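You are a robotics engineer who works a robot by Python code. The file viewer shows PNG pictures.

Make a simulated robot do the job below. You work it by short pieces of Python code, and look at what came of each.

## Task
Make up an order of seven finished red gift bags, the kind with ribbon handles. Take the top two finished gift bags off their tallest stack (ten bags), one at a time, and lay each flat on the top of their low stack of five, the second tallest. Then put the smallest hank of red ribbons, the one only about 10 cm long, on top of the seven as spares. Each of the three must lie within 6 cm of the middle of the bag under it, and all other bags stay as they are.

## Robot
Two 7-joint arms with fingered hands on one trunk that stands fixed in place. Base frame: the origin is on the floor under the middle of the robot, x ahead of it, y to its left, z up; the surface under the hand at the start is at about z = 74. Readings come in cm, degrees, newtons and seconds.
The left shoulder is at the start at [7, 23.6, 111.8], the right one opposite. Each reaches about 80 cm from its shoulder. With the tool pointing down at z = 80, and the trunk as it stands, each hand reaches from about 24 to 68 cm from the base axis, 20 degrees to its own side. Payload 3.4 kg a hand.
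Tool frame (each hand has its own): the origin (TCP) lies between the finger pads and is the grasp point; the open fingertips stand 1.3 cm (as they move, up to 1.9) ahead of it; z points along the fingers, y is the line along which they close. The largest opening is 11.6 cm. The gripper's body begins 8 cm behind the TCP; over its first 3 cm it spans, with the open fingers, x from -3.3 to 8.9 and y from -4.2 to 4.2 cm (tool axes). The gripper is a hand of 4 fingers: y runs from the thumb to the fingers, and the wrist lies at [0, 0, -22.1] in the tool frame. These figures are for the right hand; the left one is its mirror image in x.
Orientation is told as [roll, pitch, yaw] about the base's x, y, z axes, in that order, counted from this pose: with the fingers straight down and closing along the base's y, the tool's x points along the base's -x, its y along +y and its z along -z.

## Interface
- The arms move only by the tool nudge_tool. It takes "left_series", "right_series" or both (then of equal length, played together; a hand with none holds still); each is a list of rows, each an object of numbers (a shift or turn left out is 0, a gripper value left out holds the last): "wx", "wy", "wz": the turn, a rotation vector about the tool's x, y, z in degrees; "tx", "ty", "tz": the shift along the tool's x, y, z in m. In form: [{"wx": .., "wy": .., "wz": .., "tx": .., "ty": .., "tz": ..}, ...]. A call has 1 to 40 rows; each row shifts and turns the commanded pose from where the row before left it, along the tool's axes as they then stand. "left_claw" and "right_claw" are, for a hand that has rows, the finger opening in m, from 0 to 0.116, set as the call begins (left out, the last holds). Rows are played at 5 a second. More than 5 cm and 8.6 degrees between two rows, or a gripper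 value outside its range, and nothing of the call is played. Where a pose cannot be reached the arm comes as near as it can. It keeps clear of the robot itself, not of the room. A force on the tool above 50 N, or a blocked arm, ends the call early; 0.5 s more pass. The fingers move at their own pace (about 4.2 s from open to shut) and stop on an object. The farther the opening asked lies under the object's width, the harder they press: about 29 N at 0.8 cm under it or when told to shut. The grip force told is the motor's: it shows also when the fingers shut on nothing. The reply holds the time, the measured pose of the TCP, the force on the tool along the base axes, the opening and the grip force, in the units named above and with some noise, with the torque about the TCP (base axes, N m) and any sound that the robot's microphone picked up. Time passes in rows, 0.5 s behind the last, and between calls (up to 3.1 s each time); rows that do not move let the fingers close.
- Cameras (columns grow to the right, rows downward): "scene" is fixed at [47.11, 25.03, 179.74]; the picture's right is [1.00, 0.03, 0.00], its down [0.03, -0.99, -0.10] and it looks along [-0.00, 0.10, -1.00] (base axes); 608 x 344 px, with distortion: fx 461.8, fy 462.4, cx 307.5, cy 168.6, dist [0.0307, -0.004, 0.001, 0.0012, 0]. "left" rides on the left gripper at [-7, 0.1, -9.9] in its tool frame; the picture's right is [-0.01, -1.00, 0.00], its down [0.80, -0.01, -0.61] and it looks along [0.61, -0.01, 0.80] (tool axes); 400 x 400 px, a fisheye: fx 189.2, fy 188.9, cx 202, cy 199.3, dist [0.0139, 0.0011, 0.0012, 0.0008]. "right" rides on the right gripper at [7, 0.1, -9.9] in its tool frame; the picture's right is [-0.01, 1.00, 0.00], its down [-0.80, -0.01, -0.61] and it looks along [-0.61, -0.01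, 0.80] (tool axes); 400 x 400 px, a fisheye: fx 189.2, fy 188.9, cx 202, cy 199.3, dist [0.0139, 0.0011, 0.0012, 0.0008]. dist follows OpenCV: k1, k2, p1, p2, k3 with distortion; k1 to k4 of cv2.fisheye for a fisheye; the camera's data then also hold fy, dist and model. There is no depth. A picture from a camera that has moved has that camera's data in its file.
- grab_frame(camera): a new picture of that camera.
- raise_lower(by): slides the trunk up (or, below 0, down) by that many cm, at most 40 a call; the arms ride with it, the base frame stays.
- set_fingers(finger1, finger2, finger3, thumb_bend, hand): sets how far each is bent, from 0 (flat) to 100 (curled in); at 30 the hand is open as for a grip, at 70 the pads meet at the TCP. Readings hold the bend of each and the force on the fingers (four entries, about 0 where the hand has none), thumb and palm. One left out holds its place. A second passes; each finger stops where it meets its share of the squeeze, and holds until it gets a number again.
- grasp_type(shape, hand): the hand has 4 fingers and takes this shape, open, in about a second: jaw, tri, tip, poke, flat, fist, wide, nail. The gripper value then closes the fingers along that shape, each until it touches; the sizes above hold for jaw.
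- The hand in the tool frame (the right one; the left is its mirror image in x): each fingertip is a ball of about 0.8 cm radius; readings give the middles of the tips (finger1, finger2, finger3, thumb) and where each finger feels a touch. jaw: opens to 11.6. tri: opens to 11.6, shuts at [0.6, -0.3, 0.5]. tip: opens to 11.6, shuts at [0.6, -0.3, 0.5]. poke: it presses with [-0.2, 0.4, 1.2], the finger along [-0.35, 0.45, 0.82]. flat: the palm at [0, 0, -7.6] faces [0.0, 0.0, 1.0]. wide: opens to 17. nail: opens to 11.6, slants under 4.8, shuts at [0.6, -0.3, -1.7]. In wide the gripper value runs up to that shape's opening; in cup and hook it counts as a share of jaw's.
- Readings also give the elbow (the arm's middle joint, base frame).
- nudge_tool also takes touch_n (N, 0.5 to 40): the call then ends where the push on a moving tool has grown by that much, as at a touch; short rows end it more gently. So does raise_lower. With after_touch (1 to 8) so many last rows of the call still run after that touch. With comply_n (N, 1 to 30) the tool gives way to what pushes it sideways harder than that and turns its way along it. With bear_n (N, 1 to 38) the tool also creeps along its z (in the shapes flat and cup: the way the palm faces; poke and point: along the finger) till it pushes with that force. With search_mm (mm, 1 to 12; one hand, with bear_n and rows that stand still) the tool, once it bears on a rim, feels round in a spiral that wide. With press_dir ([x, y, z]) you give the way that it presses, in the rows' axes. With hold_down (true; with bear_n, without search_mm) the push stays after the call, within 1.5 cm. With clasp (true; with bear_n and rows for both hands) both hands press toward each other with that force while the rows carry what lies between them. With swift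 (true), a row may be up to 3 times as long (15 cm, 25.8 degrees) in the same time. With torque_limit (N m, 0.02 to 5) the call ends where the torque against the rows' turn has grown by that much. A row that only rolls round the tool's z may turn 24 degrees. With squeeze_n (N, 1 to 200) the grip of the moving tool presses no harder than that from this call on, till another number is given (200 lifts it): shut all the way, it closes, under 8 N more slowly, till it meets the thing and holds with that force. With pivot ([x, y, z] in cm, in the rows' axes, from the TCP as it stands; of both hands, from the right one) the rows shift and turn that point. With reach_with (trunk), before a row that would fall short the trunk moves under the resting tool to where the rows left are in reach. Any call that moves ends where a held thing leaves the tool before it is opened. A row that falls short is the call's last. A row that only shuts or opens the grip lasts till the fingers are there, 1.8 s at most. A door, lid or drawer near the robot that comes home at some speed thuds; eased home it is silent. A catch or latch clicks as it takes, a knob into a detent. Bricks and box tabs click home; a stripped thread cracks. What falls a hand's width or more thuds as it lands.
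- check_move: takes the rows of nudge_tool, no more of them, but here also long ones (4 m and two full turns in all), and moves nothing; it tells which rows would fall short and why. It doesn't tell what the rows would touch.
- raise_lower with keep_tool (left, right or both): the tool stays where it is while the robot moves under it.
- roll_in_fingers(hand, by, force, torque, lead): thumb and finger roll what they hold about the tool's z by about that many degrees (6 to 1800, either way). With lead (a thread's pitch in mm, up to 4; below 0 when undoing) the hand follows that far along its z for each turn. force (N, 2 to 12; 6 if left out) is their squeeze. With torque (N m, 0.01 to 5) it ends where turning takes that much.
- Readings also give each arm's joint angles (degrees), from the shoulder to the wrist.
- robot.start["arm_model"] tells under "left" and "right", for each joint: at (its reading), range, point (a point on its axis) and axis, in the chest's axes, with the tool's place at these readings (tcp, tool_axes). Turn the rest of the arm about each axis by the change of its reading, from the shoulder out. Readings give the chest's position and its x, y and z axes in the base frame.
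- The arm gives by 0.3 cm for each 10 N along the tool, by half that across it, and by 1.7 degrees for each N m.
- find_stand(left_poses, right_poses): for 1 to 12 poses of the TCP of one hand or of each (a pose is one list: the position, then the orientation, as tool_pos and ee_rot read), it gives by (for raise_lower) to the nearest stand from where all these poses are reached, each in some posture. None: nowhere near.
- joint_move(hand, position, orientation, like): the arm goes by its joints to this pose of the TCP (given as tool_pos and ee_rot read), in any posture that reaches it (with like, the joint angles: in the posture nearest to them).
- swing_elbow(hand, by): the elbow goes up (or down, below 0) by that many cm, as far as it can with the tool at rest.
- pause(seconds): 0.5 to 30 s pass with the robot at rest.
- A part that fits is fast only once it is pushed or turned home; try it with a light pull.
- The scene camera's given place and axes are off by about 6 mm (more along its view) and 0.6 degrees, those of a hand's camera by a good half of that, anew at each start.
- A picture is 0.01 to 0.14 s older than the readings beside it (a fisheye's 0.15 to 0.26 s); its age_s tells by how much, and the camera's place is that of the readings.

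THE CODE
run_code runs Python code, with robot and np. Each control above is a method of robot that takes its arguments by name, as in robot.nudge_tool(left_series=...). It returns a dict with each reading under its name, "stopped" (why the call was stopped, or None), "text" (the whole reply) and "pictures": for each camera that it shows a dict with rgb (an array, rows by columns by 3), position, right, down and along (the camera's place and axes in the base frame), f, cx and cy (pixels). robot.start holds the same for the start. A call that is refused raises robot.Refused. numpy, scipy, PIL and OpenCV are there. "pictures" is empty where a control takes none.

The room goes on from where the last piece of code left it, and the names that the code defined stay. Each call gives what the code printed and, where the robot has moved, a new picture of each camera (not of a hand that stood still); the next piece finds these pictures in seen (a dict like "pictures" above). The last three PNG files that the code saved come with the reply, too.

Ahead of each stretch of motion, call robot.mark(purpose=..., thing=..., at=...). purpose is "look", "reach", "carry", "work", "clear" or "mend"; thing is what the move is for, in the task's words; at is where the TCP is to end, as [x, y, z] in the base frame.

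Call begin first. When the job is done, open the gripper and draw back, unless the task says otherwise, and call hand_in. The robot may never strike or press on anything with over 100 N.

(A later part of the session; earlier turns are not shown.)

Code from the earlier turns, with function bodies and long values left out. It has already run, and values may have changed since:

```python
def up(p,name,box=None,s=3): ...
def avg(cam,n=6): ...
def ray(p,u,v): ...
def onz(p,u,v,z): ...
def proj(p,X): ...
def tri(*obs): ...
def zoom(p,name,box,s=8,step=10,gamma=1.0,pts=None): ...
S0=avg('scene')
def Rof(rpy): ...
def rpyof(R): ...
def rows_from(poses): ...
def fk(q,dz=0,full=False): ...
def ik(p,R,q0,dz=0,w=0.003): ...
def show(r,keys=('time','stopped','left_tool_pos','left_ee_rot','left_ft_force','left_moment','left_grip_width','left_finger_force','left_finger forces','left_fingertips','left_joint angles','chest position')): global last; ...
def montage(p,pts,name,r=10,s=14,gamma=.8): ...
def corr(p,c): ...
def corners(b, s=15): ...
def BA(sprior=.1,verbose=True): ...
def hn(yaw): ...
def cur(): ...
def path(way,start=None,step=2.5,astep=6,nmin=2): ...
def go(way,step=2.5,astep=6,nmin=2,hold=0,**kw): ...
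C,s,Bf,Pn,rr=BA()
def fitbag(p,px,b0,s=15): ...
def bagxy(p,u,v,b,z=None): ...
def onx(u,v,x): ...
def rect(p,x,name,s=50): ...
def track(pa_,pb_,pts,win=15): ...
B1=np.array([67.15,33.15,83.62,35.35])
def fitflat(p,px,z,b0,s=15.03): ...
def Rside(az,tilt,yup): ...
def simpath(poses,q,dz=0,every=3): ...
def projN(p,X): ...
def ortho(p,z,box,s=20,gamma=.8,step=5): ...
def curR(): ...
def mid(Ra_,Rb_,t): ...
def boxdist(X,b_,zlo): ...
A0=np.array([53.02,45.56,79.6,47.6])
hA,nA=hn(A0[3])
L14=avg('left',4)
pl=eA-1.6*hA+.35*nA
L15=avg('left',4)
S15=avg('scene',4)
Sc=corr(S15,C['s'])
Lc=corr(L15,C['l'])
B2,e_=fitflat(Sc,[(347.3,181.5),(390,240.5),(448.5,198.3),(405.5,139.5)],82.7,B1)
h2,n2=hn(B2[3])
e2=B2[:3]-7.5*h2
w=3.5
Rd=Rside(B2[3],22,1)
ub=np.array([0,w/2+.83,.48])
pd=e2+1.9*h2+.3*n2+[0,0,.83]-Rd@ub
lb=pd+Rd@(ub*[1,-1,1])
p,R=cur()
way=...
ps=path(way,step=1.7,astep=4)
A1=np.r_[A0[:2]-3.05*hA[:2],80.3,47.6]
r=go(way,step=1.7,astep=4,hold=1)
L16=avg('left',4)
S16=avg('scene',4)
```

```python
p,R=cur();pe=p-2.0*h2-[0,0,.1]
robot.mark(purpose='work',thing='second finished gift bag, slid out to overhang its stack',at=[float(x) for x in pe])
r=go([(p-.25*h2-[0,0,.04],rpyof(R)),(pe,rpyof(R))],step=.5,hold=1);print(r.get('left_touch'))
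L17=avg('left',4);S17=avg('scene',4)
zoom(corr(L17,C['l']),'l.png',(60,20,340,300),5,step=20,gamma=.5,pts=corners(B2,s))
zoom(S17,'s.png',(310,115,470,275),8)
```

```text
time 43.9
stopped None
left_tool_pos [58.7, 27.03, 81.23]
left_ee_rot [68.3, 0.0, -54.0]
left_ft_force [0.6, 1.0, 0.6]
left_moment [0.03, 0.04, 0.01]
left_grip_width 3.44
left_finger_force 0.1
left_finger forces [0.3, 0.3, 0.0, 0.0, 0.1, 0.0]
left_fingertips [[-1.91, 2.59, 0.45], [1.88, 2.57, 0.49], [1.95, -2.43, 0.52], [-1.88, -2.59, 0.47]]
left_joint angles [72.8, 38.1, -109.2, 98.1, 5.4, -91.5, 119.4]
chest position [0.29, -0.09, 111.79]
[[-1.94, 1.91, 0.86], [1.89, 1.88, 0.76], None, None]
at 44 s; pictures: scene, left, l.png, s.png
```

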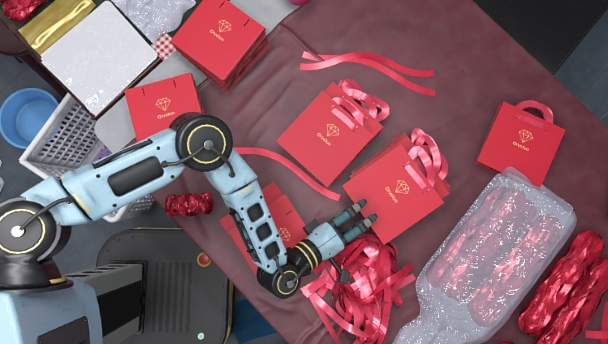

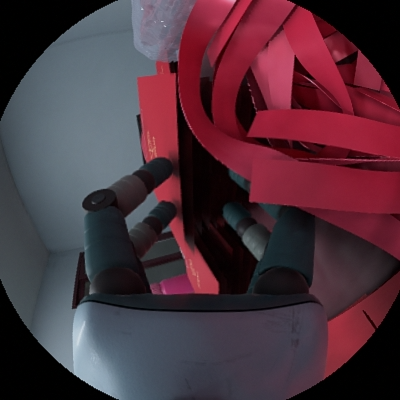

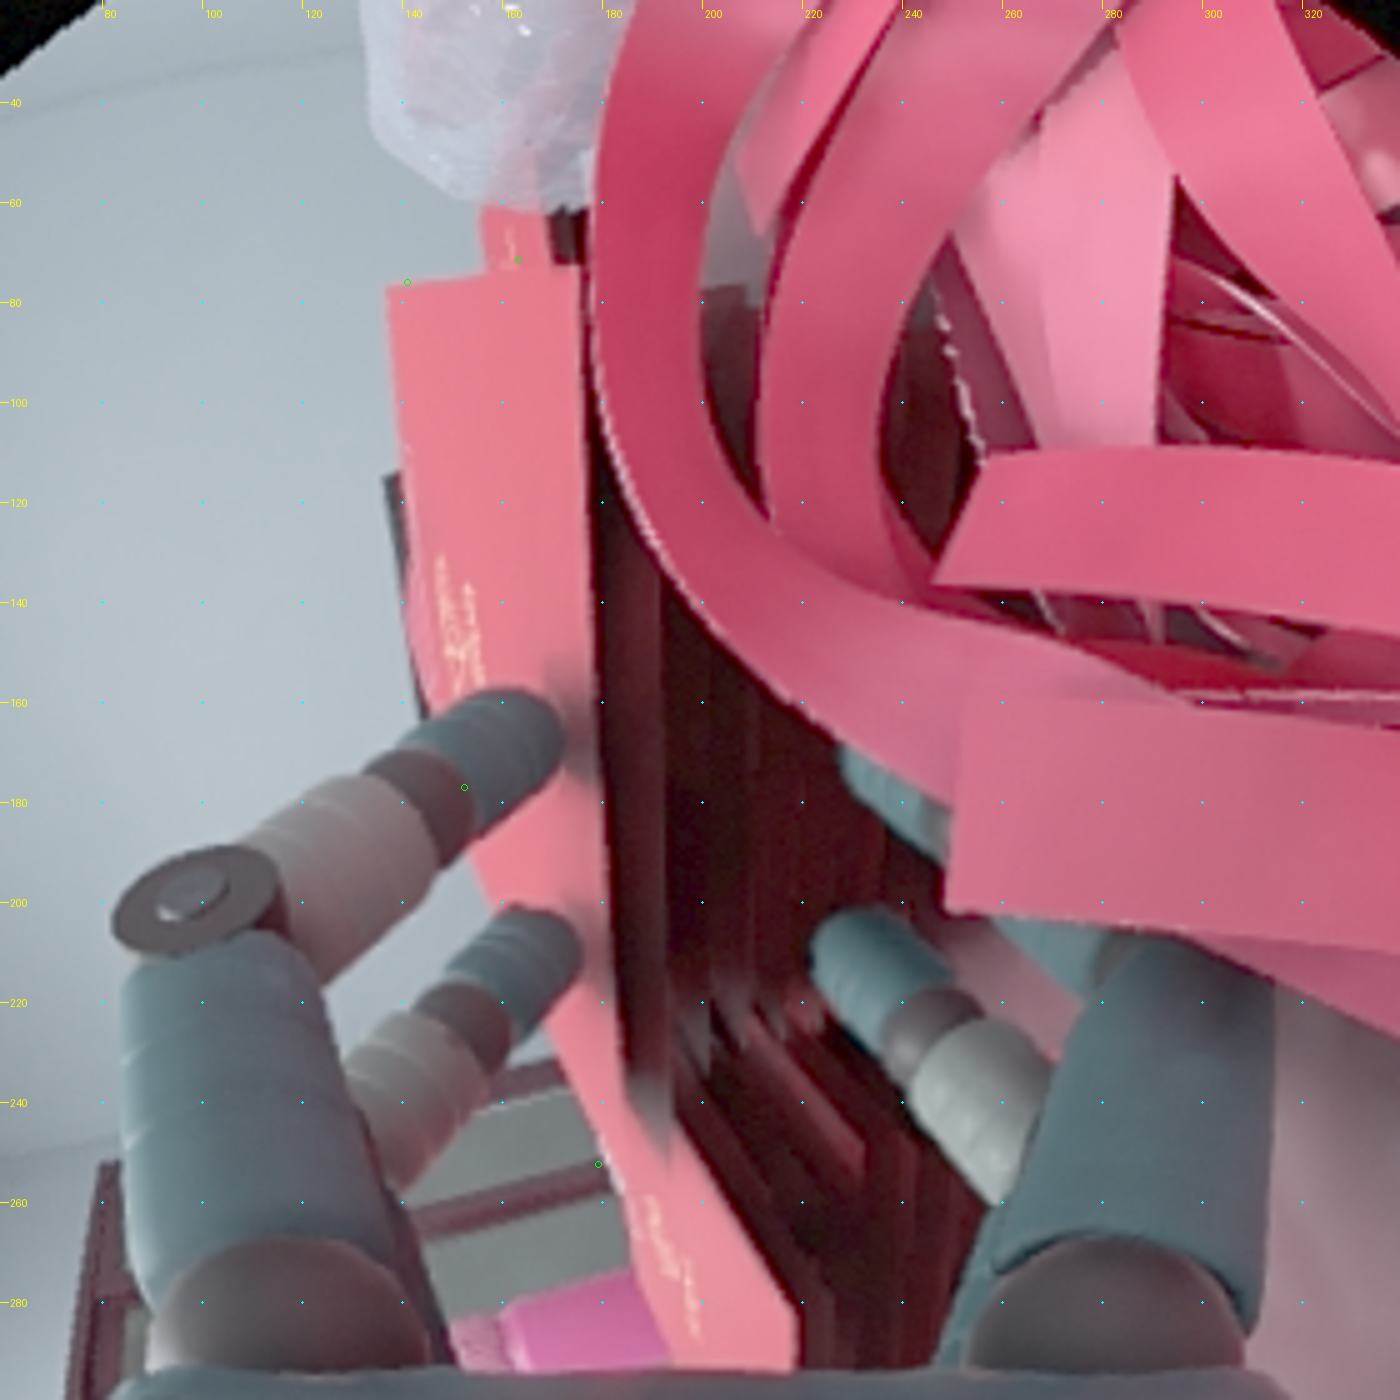

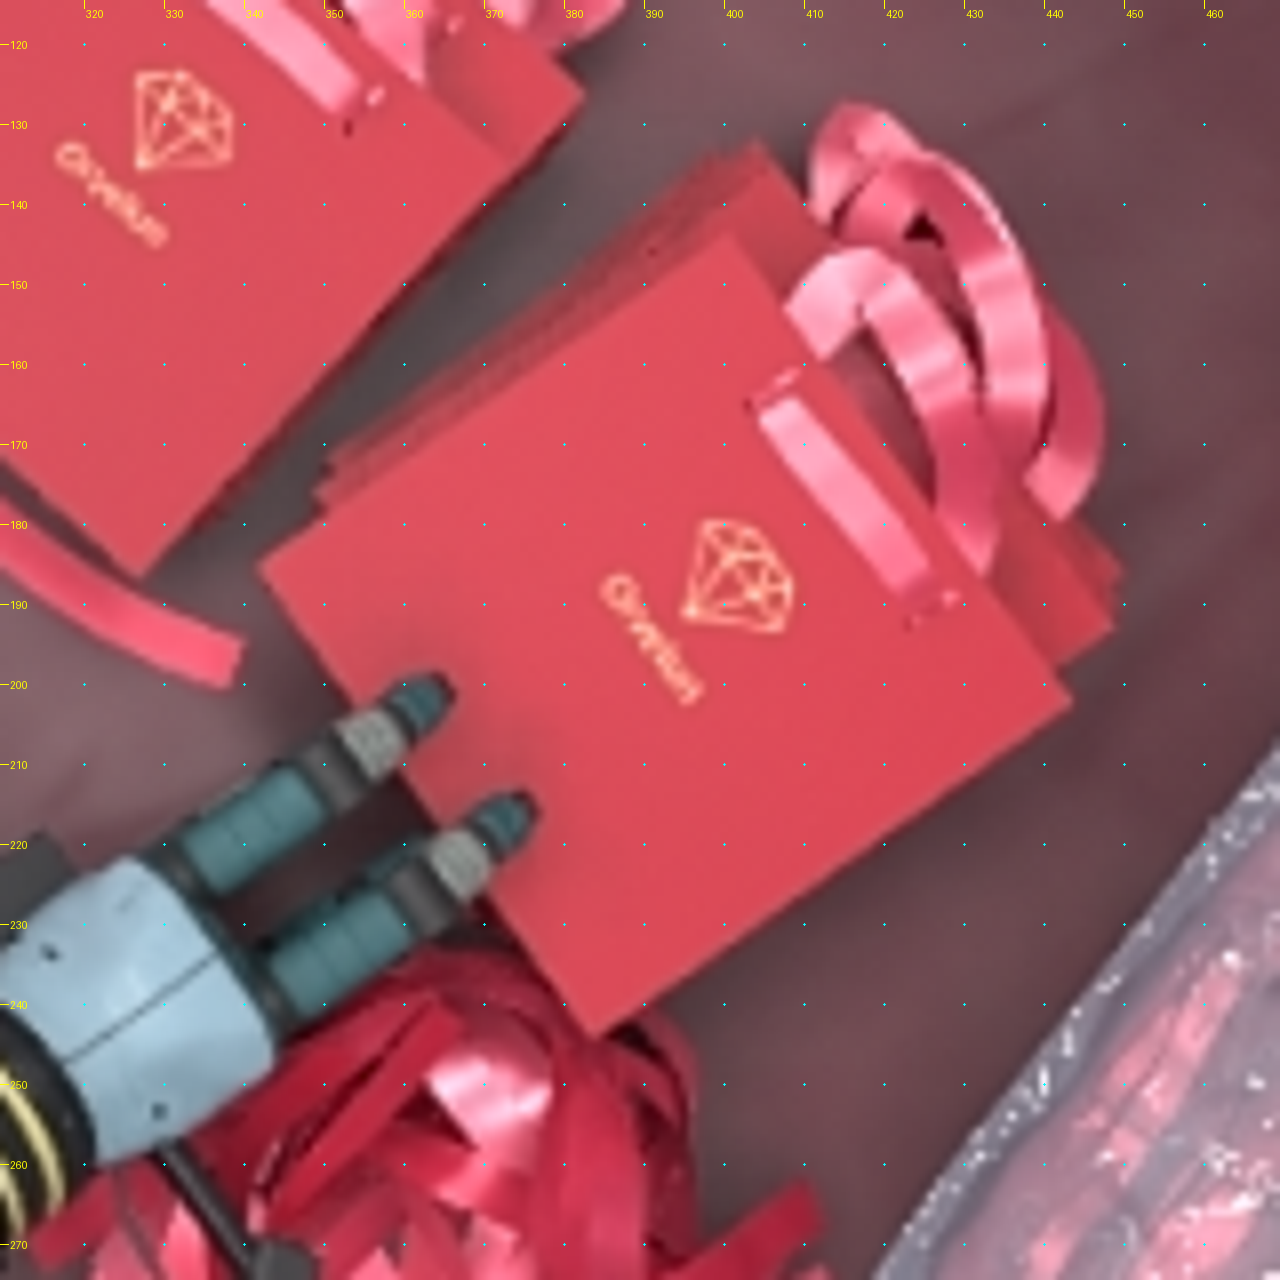

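```python
Sc=corr(S17,C['s'])
T2,e_=fitflat(Sc,[(341.3,185.3),(383.3,244.5),(443.7,202),(400.7,143.2)],82.85,B1);print(T2,e_)
T3,e_=fitflat(Sc,[(348.5,175.7),None,(448.7,192.7),(404.3,131.7)],81.85,B1);print(T3,e_)
h2,n2=hn(T2[3]);ov=(T3[:3]-T2[:3])@h2;print('overhang',ov)
T2[2]=82.85;e2=T2[:3]-7.55*h2-[0,0,.45]
dep=min(1.45,ov-1.1);print(dep)
assert dep>.9
pp=e2+dep*h2+.3*n2;Rg=Rside(T2[3],10,1)
robot.mark(purpose='reach',thing='overhanging edge of the second finished gift bag',at=[float(x) for x in pp])
p,R=cur()
r=go([(p+[0,0,.5],mid(R,Rg,.25)),(pp,rpyof(Rg))],step=.5,astep=3.5,left_claw=0.024)
r=robot.nudge_tool(left_series=[{'tx':0.0}]*3,left_claw=0.0,squeeze_n=16);show(r);print(r.get('left_touch'),r.get('left_mean force'))
L18=avg('left',4);S18=avg('scene',4)
zoom(corr(L18,C['l']),'l.png',(60,20,340,300),5,step=20,gamma=.5,pts=corners(T2,s))
zoom(S18,'s.png',(310,115,470,275),8)
```

```text
[64.9  31.27 82.85 35.5 ] [ 0.4 -0.9  0.9 -0.  -0.6  0.5 -0.7  0.4]
[66.35 33.51 81.85 36.47] [-0.4 -0.6 -0.2 -1.5  0.6  2.2]
overhang 2.481242122409158
1.3812421224091578
time 45.5
stopped None
left_tool_pos [59.69, 27.87, 82.54]
left_ee_rot [79.8, 0.4, -54.5]
left_ft_force [0.3, -0.3, 0.0]
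left_moment [0.0, 0.03, 0.01]
left_grip_width 2.29
left_finger_force 0.1
left_finger forces [0.0, 0.1, 0.2, 0.1, 0.0, 0.1]
left_fingertips [[-1.9, 1.97, 0.64], [1.94, 2.03, 0.37], [1.92, -1.98, 0.41], [-1.9, -2.04, 0.46]]
left_joint angles [72.6, 35.4, -114.1, 93.6, -3.9, -95.0, 123.7]
chest position [0.3, -0.09, 111.75]
time 47.2
stopped None
left_tool_pos [59.7, 27.88, 82.55]
left_ee_rot [80.0, 0.3, -54.5]
left_ft_force [0.1, 1.1, 0.5]
left_moment [0.04, -0.08, 0.04]
left_grip_width 0.54
left_finger_force 16.0
left_finger forces [14.8, 13.8, 14.0, 0.0, 14.5, 0.0]
left_fingertips [[-1.89, 0.94, 0.35], [1.88, 0.88, 0.22], [1.88, -0.79, 0.45], [-1.81, -0.82, 0.32]]
left_joint angles [72.6, 35.3, -114.2, 93.5, -4.1, -95.1, 123.7]
chest position [0.3, -0.09, 111.75]
[[-1.89, 0.36, 0.53], [1.82, 0.46, 0.38], [1.93, -0.33, 0.32], [-1.85, -0.33, 0.28]] [-0.07, 0.03, 0.16]
at 47 s; pictures: scene, left, l.png, s.png
```

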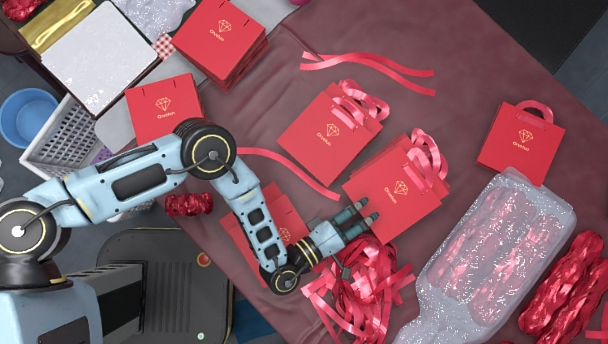

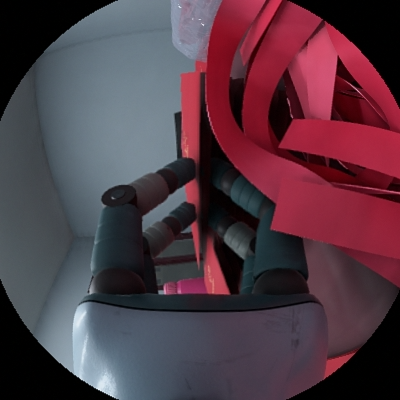

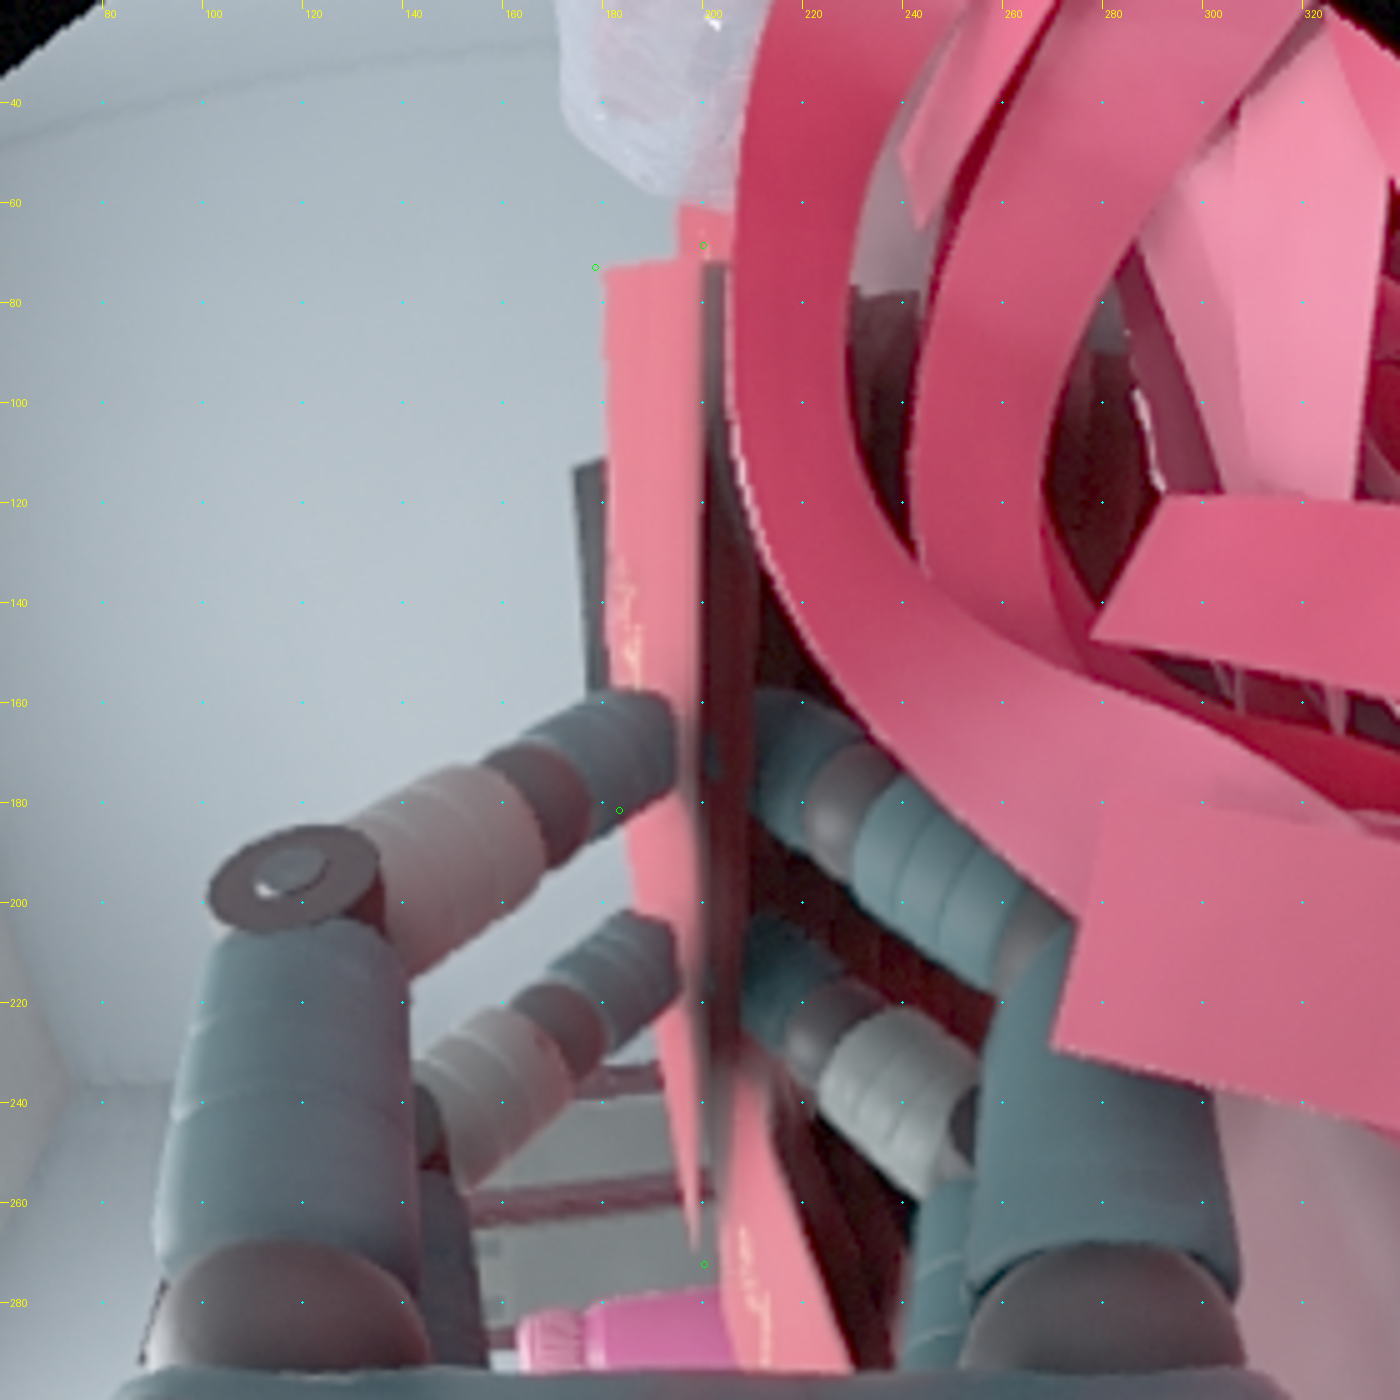

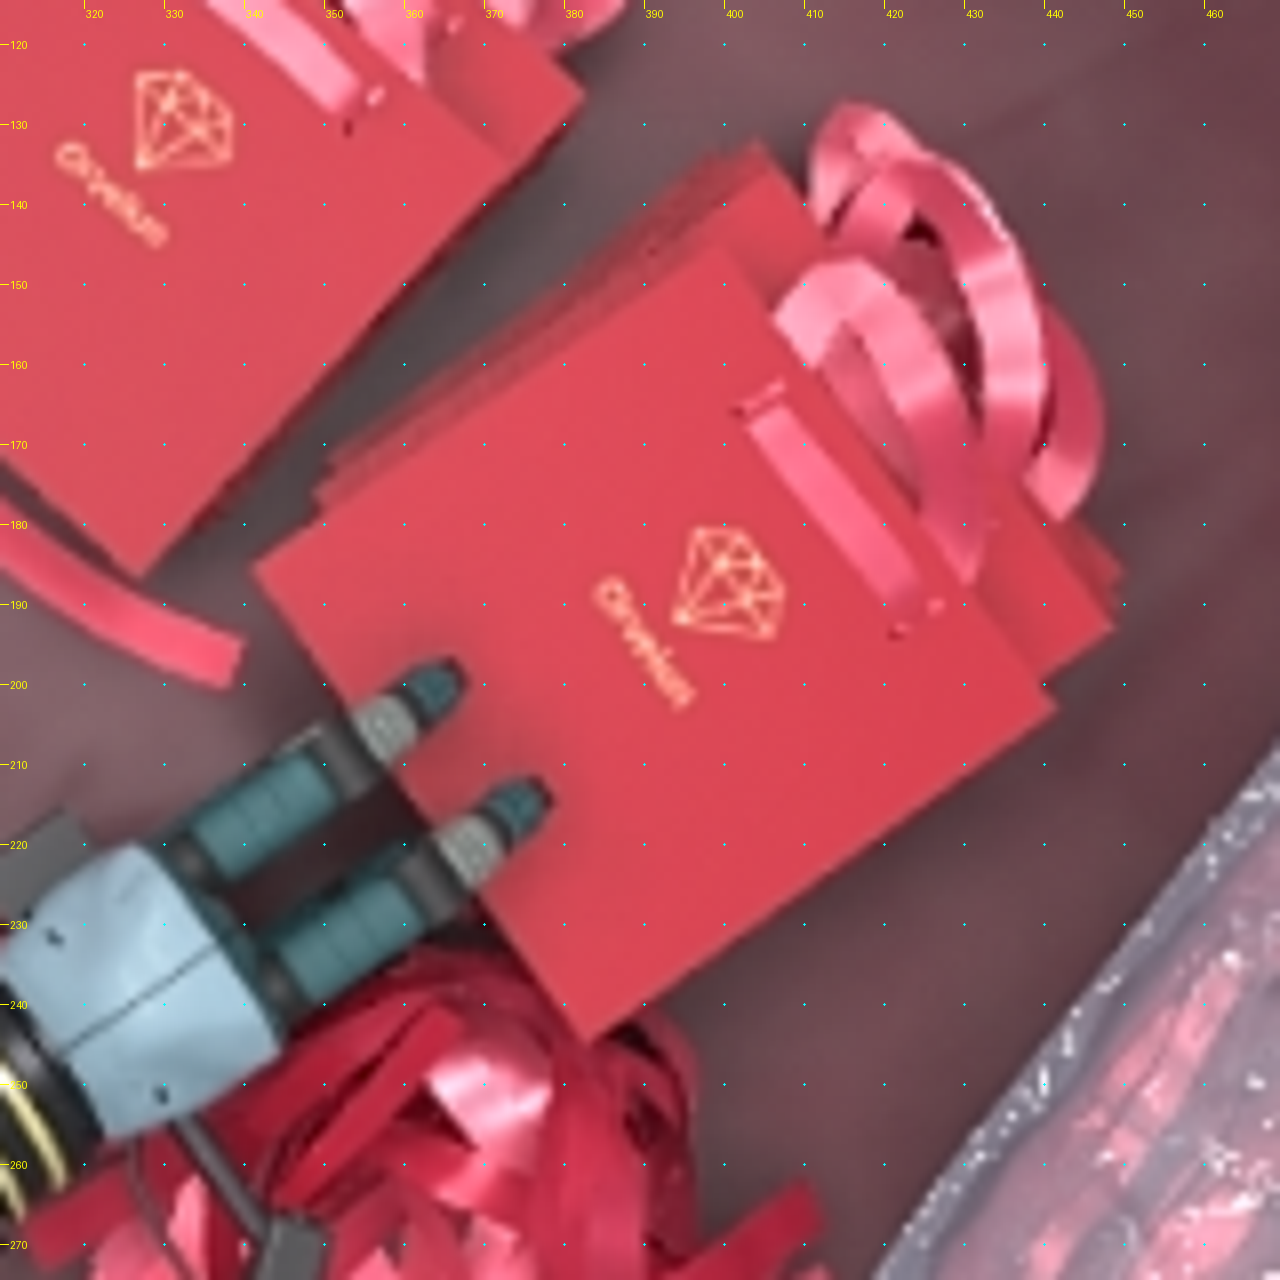

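```python
A1,e_=fitflat(corr(S16,C['s']),[(275.3,140.3),(326.7,187),(373.3,135.7),(322.3,90.3)],80.35,A0);print(A1,e_,(A0-A1)[:3]@hA,(A0-A1)[:3]@nA)
pl2=A1[:3]-(7.55+1.5)*hA+.3*nA+[0,0,.5]
p,R=cur()
way=[(p+[-.3,.1,2.4],rpyof(Rside(35.5,4,1))),((p+pl2)/2*[1,1,0]+[-.5,0,85.9],rpyof(Rside(42,4,1))),(pl2*[1,1,0]-.8*nA+[0,0,84.8],rpyof(Rside(47.3,6,1))),(pl2+[0,0,2.0],rpyof(Rside(47.6,7,1))),(pl2+[0,0,.1],rpyof(Rside(47.6,7,1)))]
ps=path(way,step=1.6,astep=4)
c=robot.check_move(left_series=rows_from(ps))['text'];print(len(ps),c)
assert c.startswith('every')
robot.mark(purpose='carry',thing='second finished gift bag to the low stack',at=[float(x) for x in pl2+3.3*hA])
r=go(way,step=1.6,astep=4);print(r.get('left_touch'))
L19=avg('left',4);S19=avg('scene',4)
zoom(corr(L19,C['l']),'l.png',(60,20,340,300),5,step=20,gamma=.5,pts=corners(A1,s))
zoom(S19,'s.png',(240,65,470,275),6)
```

```text
[50.83 43.23 80.35 48.12] [ 0.  -0.1  0.1  0.1  0.1  0.2 -0.2 -0.2] 3.1973231724666706 -0.046092632900609956
20 every row is in reach
left fingertips at the last pose, as now bent (base frame): [[46.2, 35.9, 81.8], [43.4, 38.4, 81.8], [43.3, 38.3, 80.1], [46.0, 35.7, 80.1]]
time 51.5
stopped None
left_tool_pos [44.55, 36.9, 80.98]
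left_ee_rot [83.2, -0.2, -42.6]
left_ft_force [-0.4, 0.1, 0.2]
left_moment [0.04, -0.05, 0.02]
left_grip_width 0.54
left_finger_force 16.3
left_finger forces [14.0, 14.0, 14.2, 0.0, 13.6, 0.0]
left_fingertips [[-1.89, 0.94, 0.35], [1.88, 0.88, 0.22], [1.96, -0.78, 0.31], [-1.81, -0.82, 0.32]]
left_joint angles [52.6, 55.3, -106.0, 114.4, -20.8, -113.5, 126.7]
chest position [0.24, -0.06, 111.79]
[[-1.91, 0.42, 0.37], [1.84, 0.36, 0.38], [1.94, -0.31, 0.29], [-1.89, -0.27, 0.31]]
at 52 s; pictures: scene, left, l.png, s.png
```

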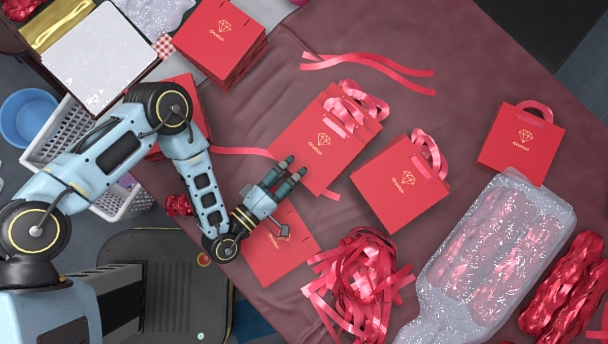

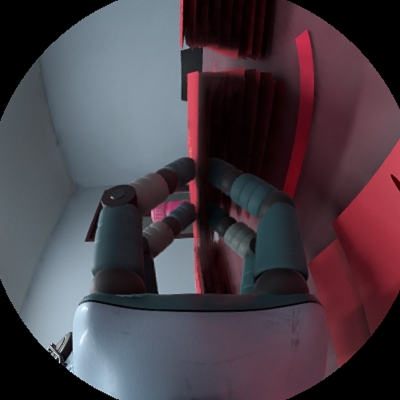

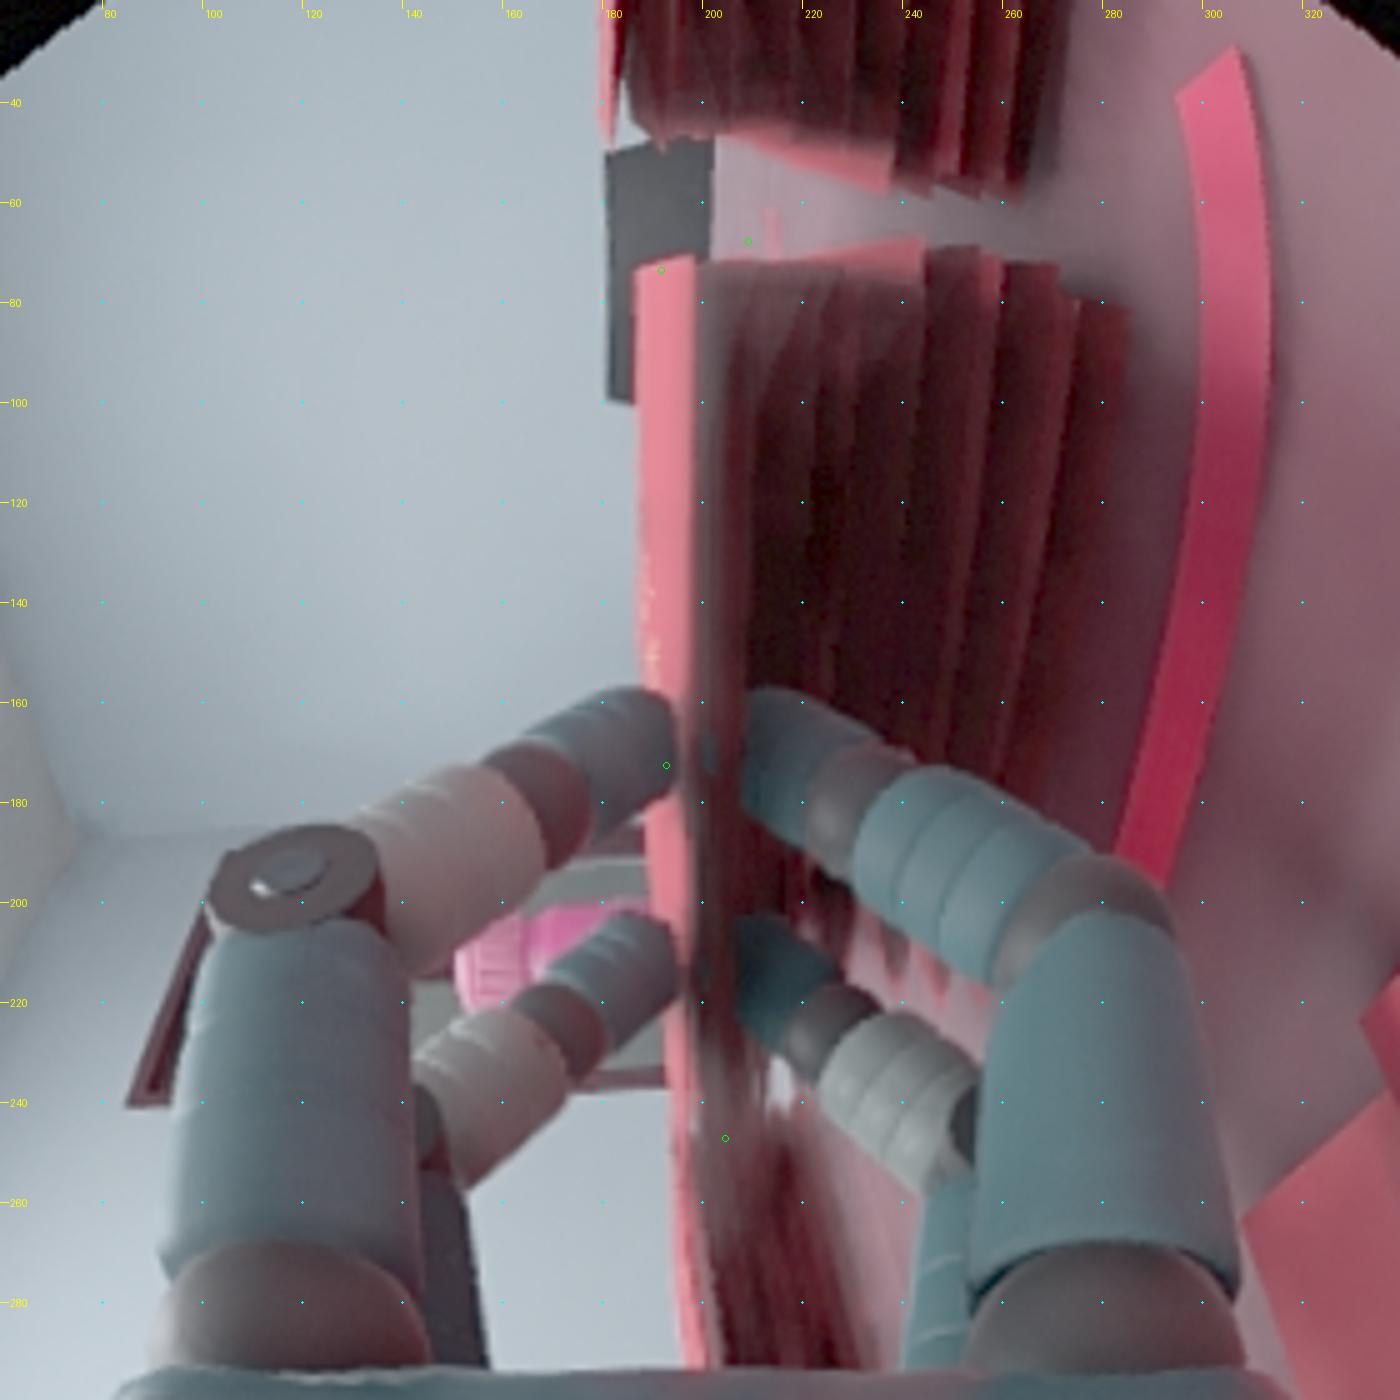

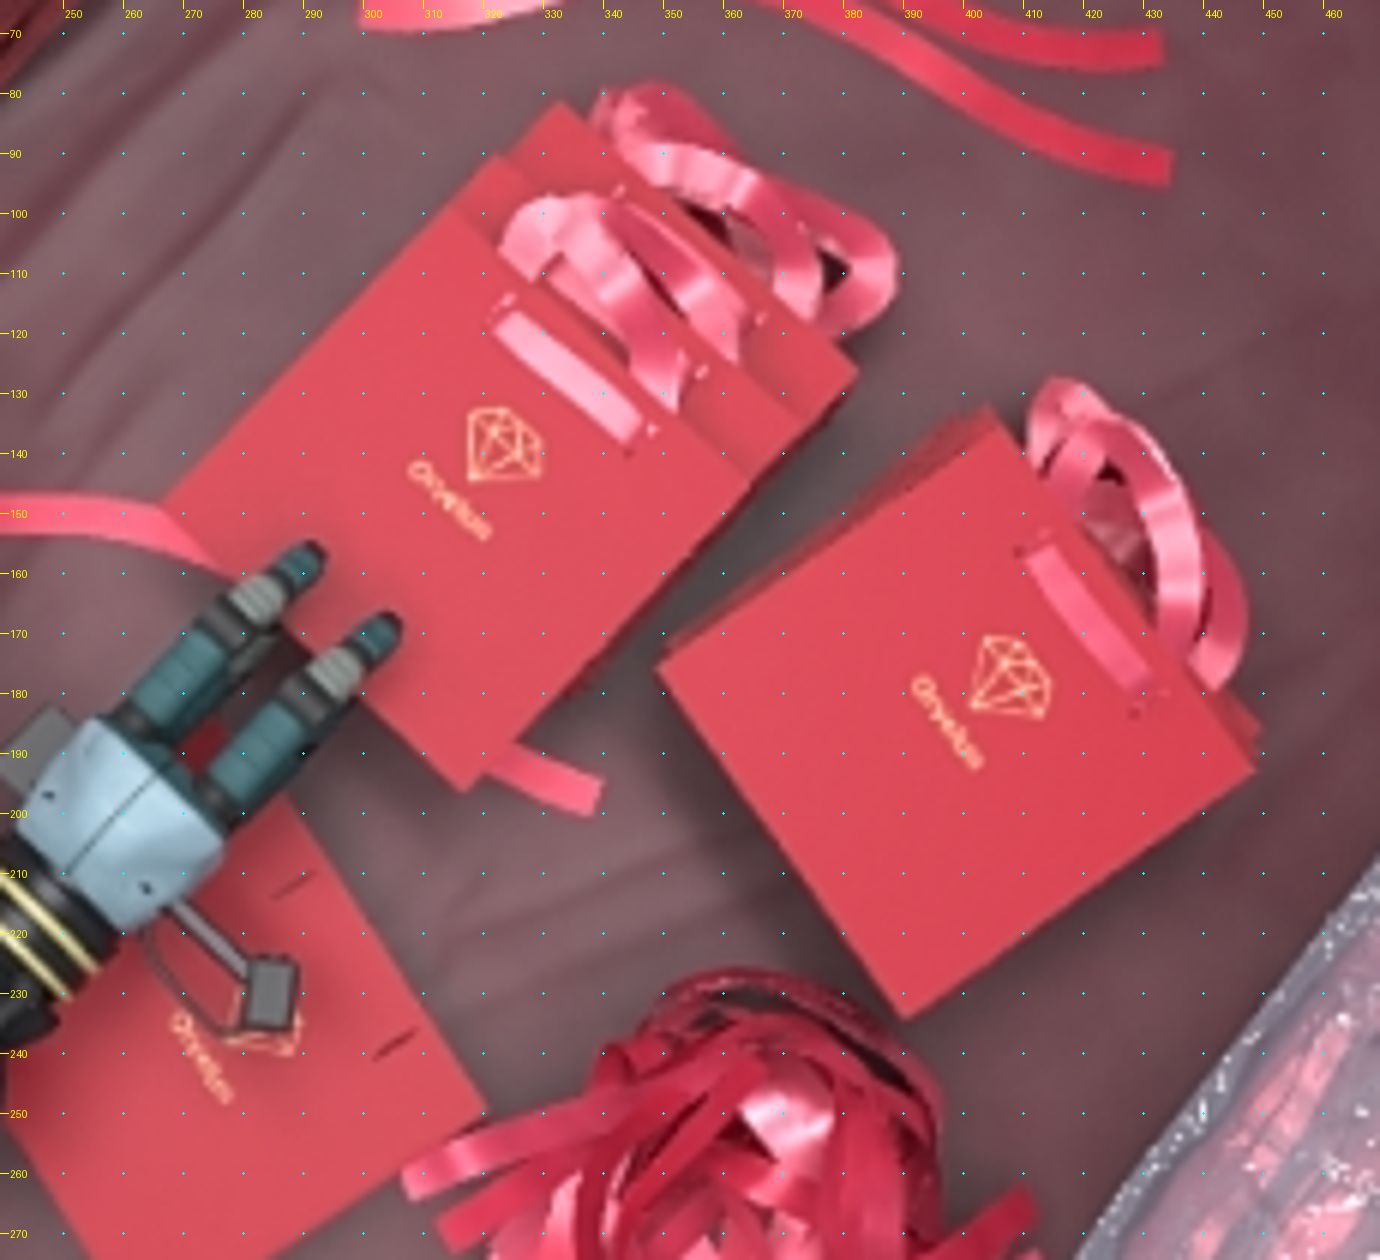

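```python
p,R=cur()
r=go([(p+3.2*hA-[0,0,.08],rpyof(R))],step=.8);print(r.get('left_touch'))
p,R=cur()
robot.mark(purpose='clear',thing='second finished gift bag, laid on the low stack',at=[float(x) for x in p-3.6*hA])
r=robot.nudge_tool(left_series=[{'tz':-0.0005}]*2+[{'tz':-d} for d in (.002,.007,.011,.011,.006)],left_claw=0.035);show(r)
L20=avg('left',4);S20=avg('scene',4)
zoom(corr(L20,C['l']),'l.png',(60,20,340,300),5,step=20,gamma=.5)
zoom(S20,'s.png',(240,65,470,275),6)
```

```text
time 53.1
stopped None
left_tool_pos [46.61, 39.28, 80.78]
left_ee_rot [83.1, -0.2, -42.6]
left_ft_force [-0.1, -0.4, 0.0]
left_moment [0.05, -0.03, -0.02]
left_grip_width 0.54
left_finger_force 16.4
left_finger forces [14.7, 13.7, 14.2, 0.0, 13.9, 0.0]
left_fingertips [[-1.89, 0.94, 0.35], [1.88, 0.88, 0.22], [1.84, -0.79, 0.38], [-1.81, -0.82, 0.32]]
left_joint angles [53.5, 57.5, -104.5, 111.1, -20.0, -107.4, 126.7]
chest position [0.24, -0.05, 111.79]
[[-1.91, 0.39, 0.41], [1.88, 0.41, 0.35], [1.87, -0.28, 0.34], [-1.88, -0.33, 0.31]]
time 55.8
stopped None
left_tool_pos [44.1, 36.33, 81.27]
left_ee_rot [83.0, -0.2, -42.6]
left_ft_force [-0.4, -0.2, -0.7]
left_moment [0.01, 0.01, -0.01]
left_grip_width 3.74
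left_finger_force 0.0
left_finger forces [0.1, 0.1, 0.0, 0.0, 0.2, 0.0]
left_fingertips [[-1.92, 2.52, 0.4], [1.92, 2.58, 0.35], [1.92, -2.61, 0.38], [-1.94, -2.65, 0.33]]
left_joint angles [53.3, 55.2, -106.8, 115.9, -20.5, -114.8, 126.6]
chest position [0.24, -0.06, 111.72]
at 56 s; pictures: scene, left, l.png, s.png
```

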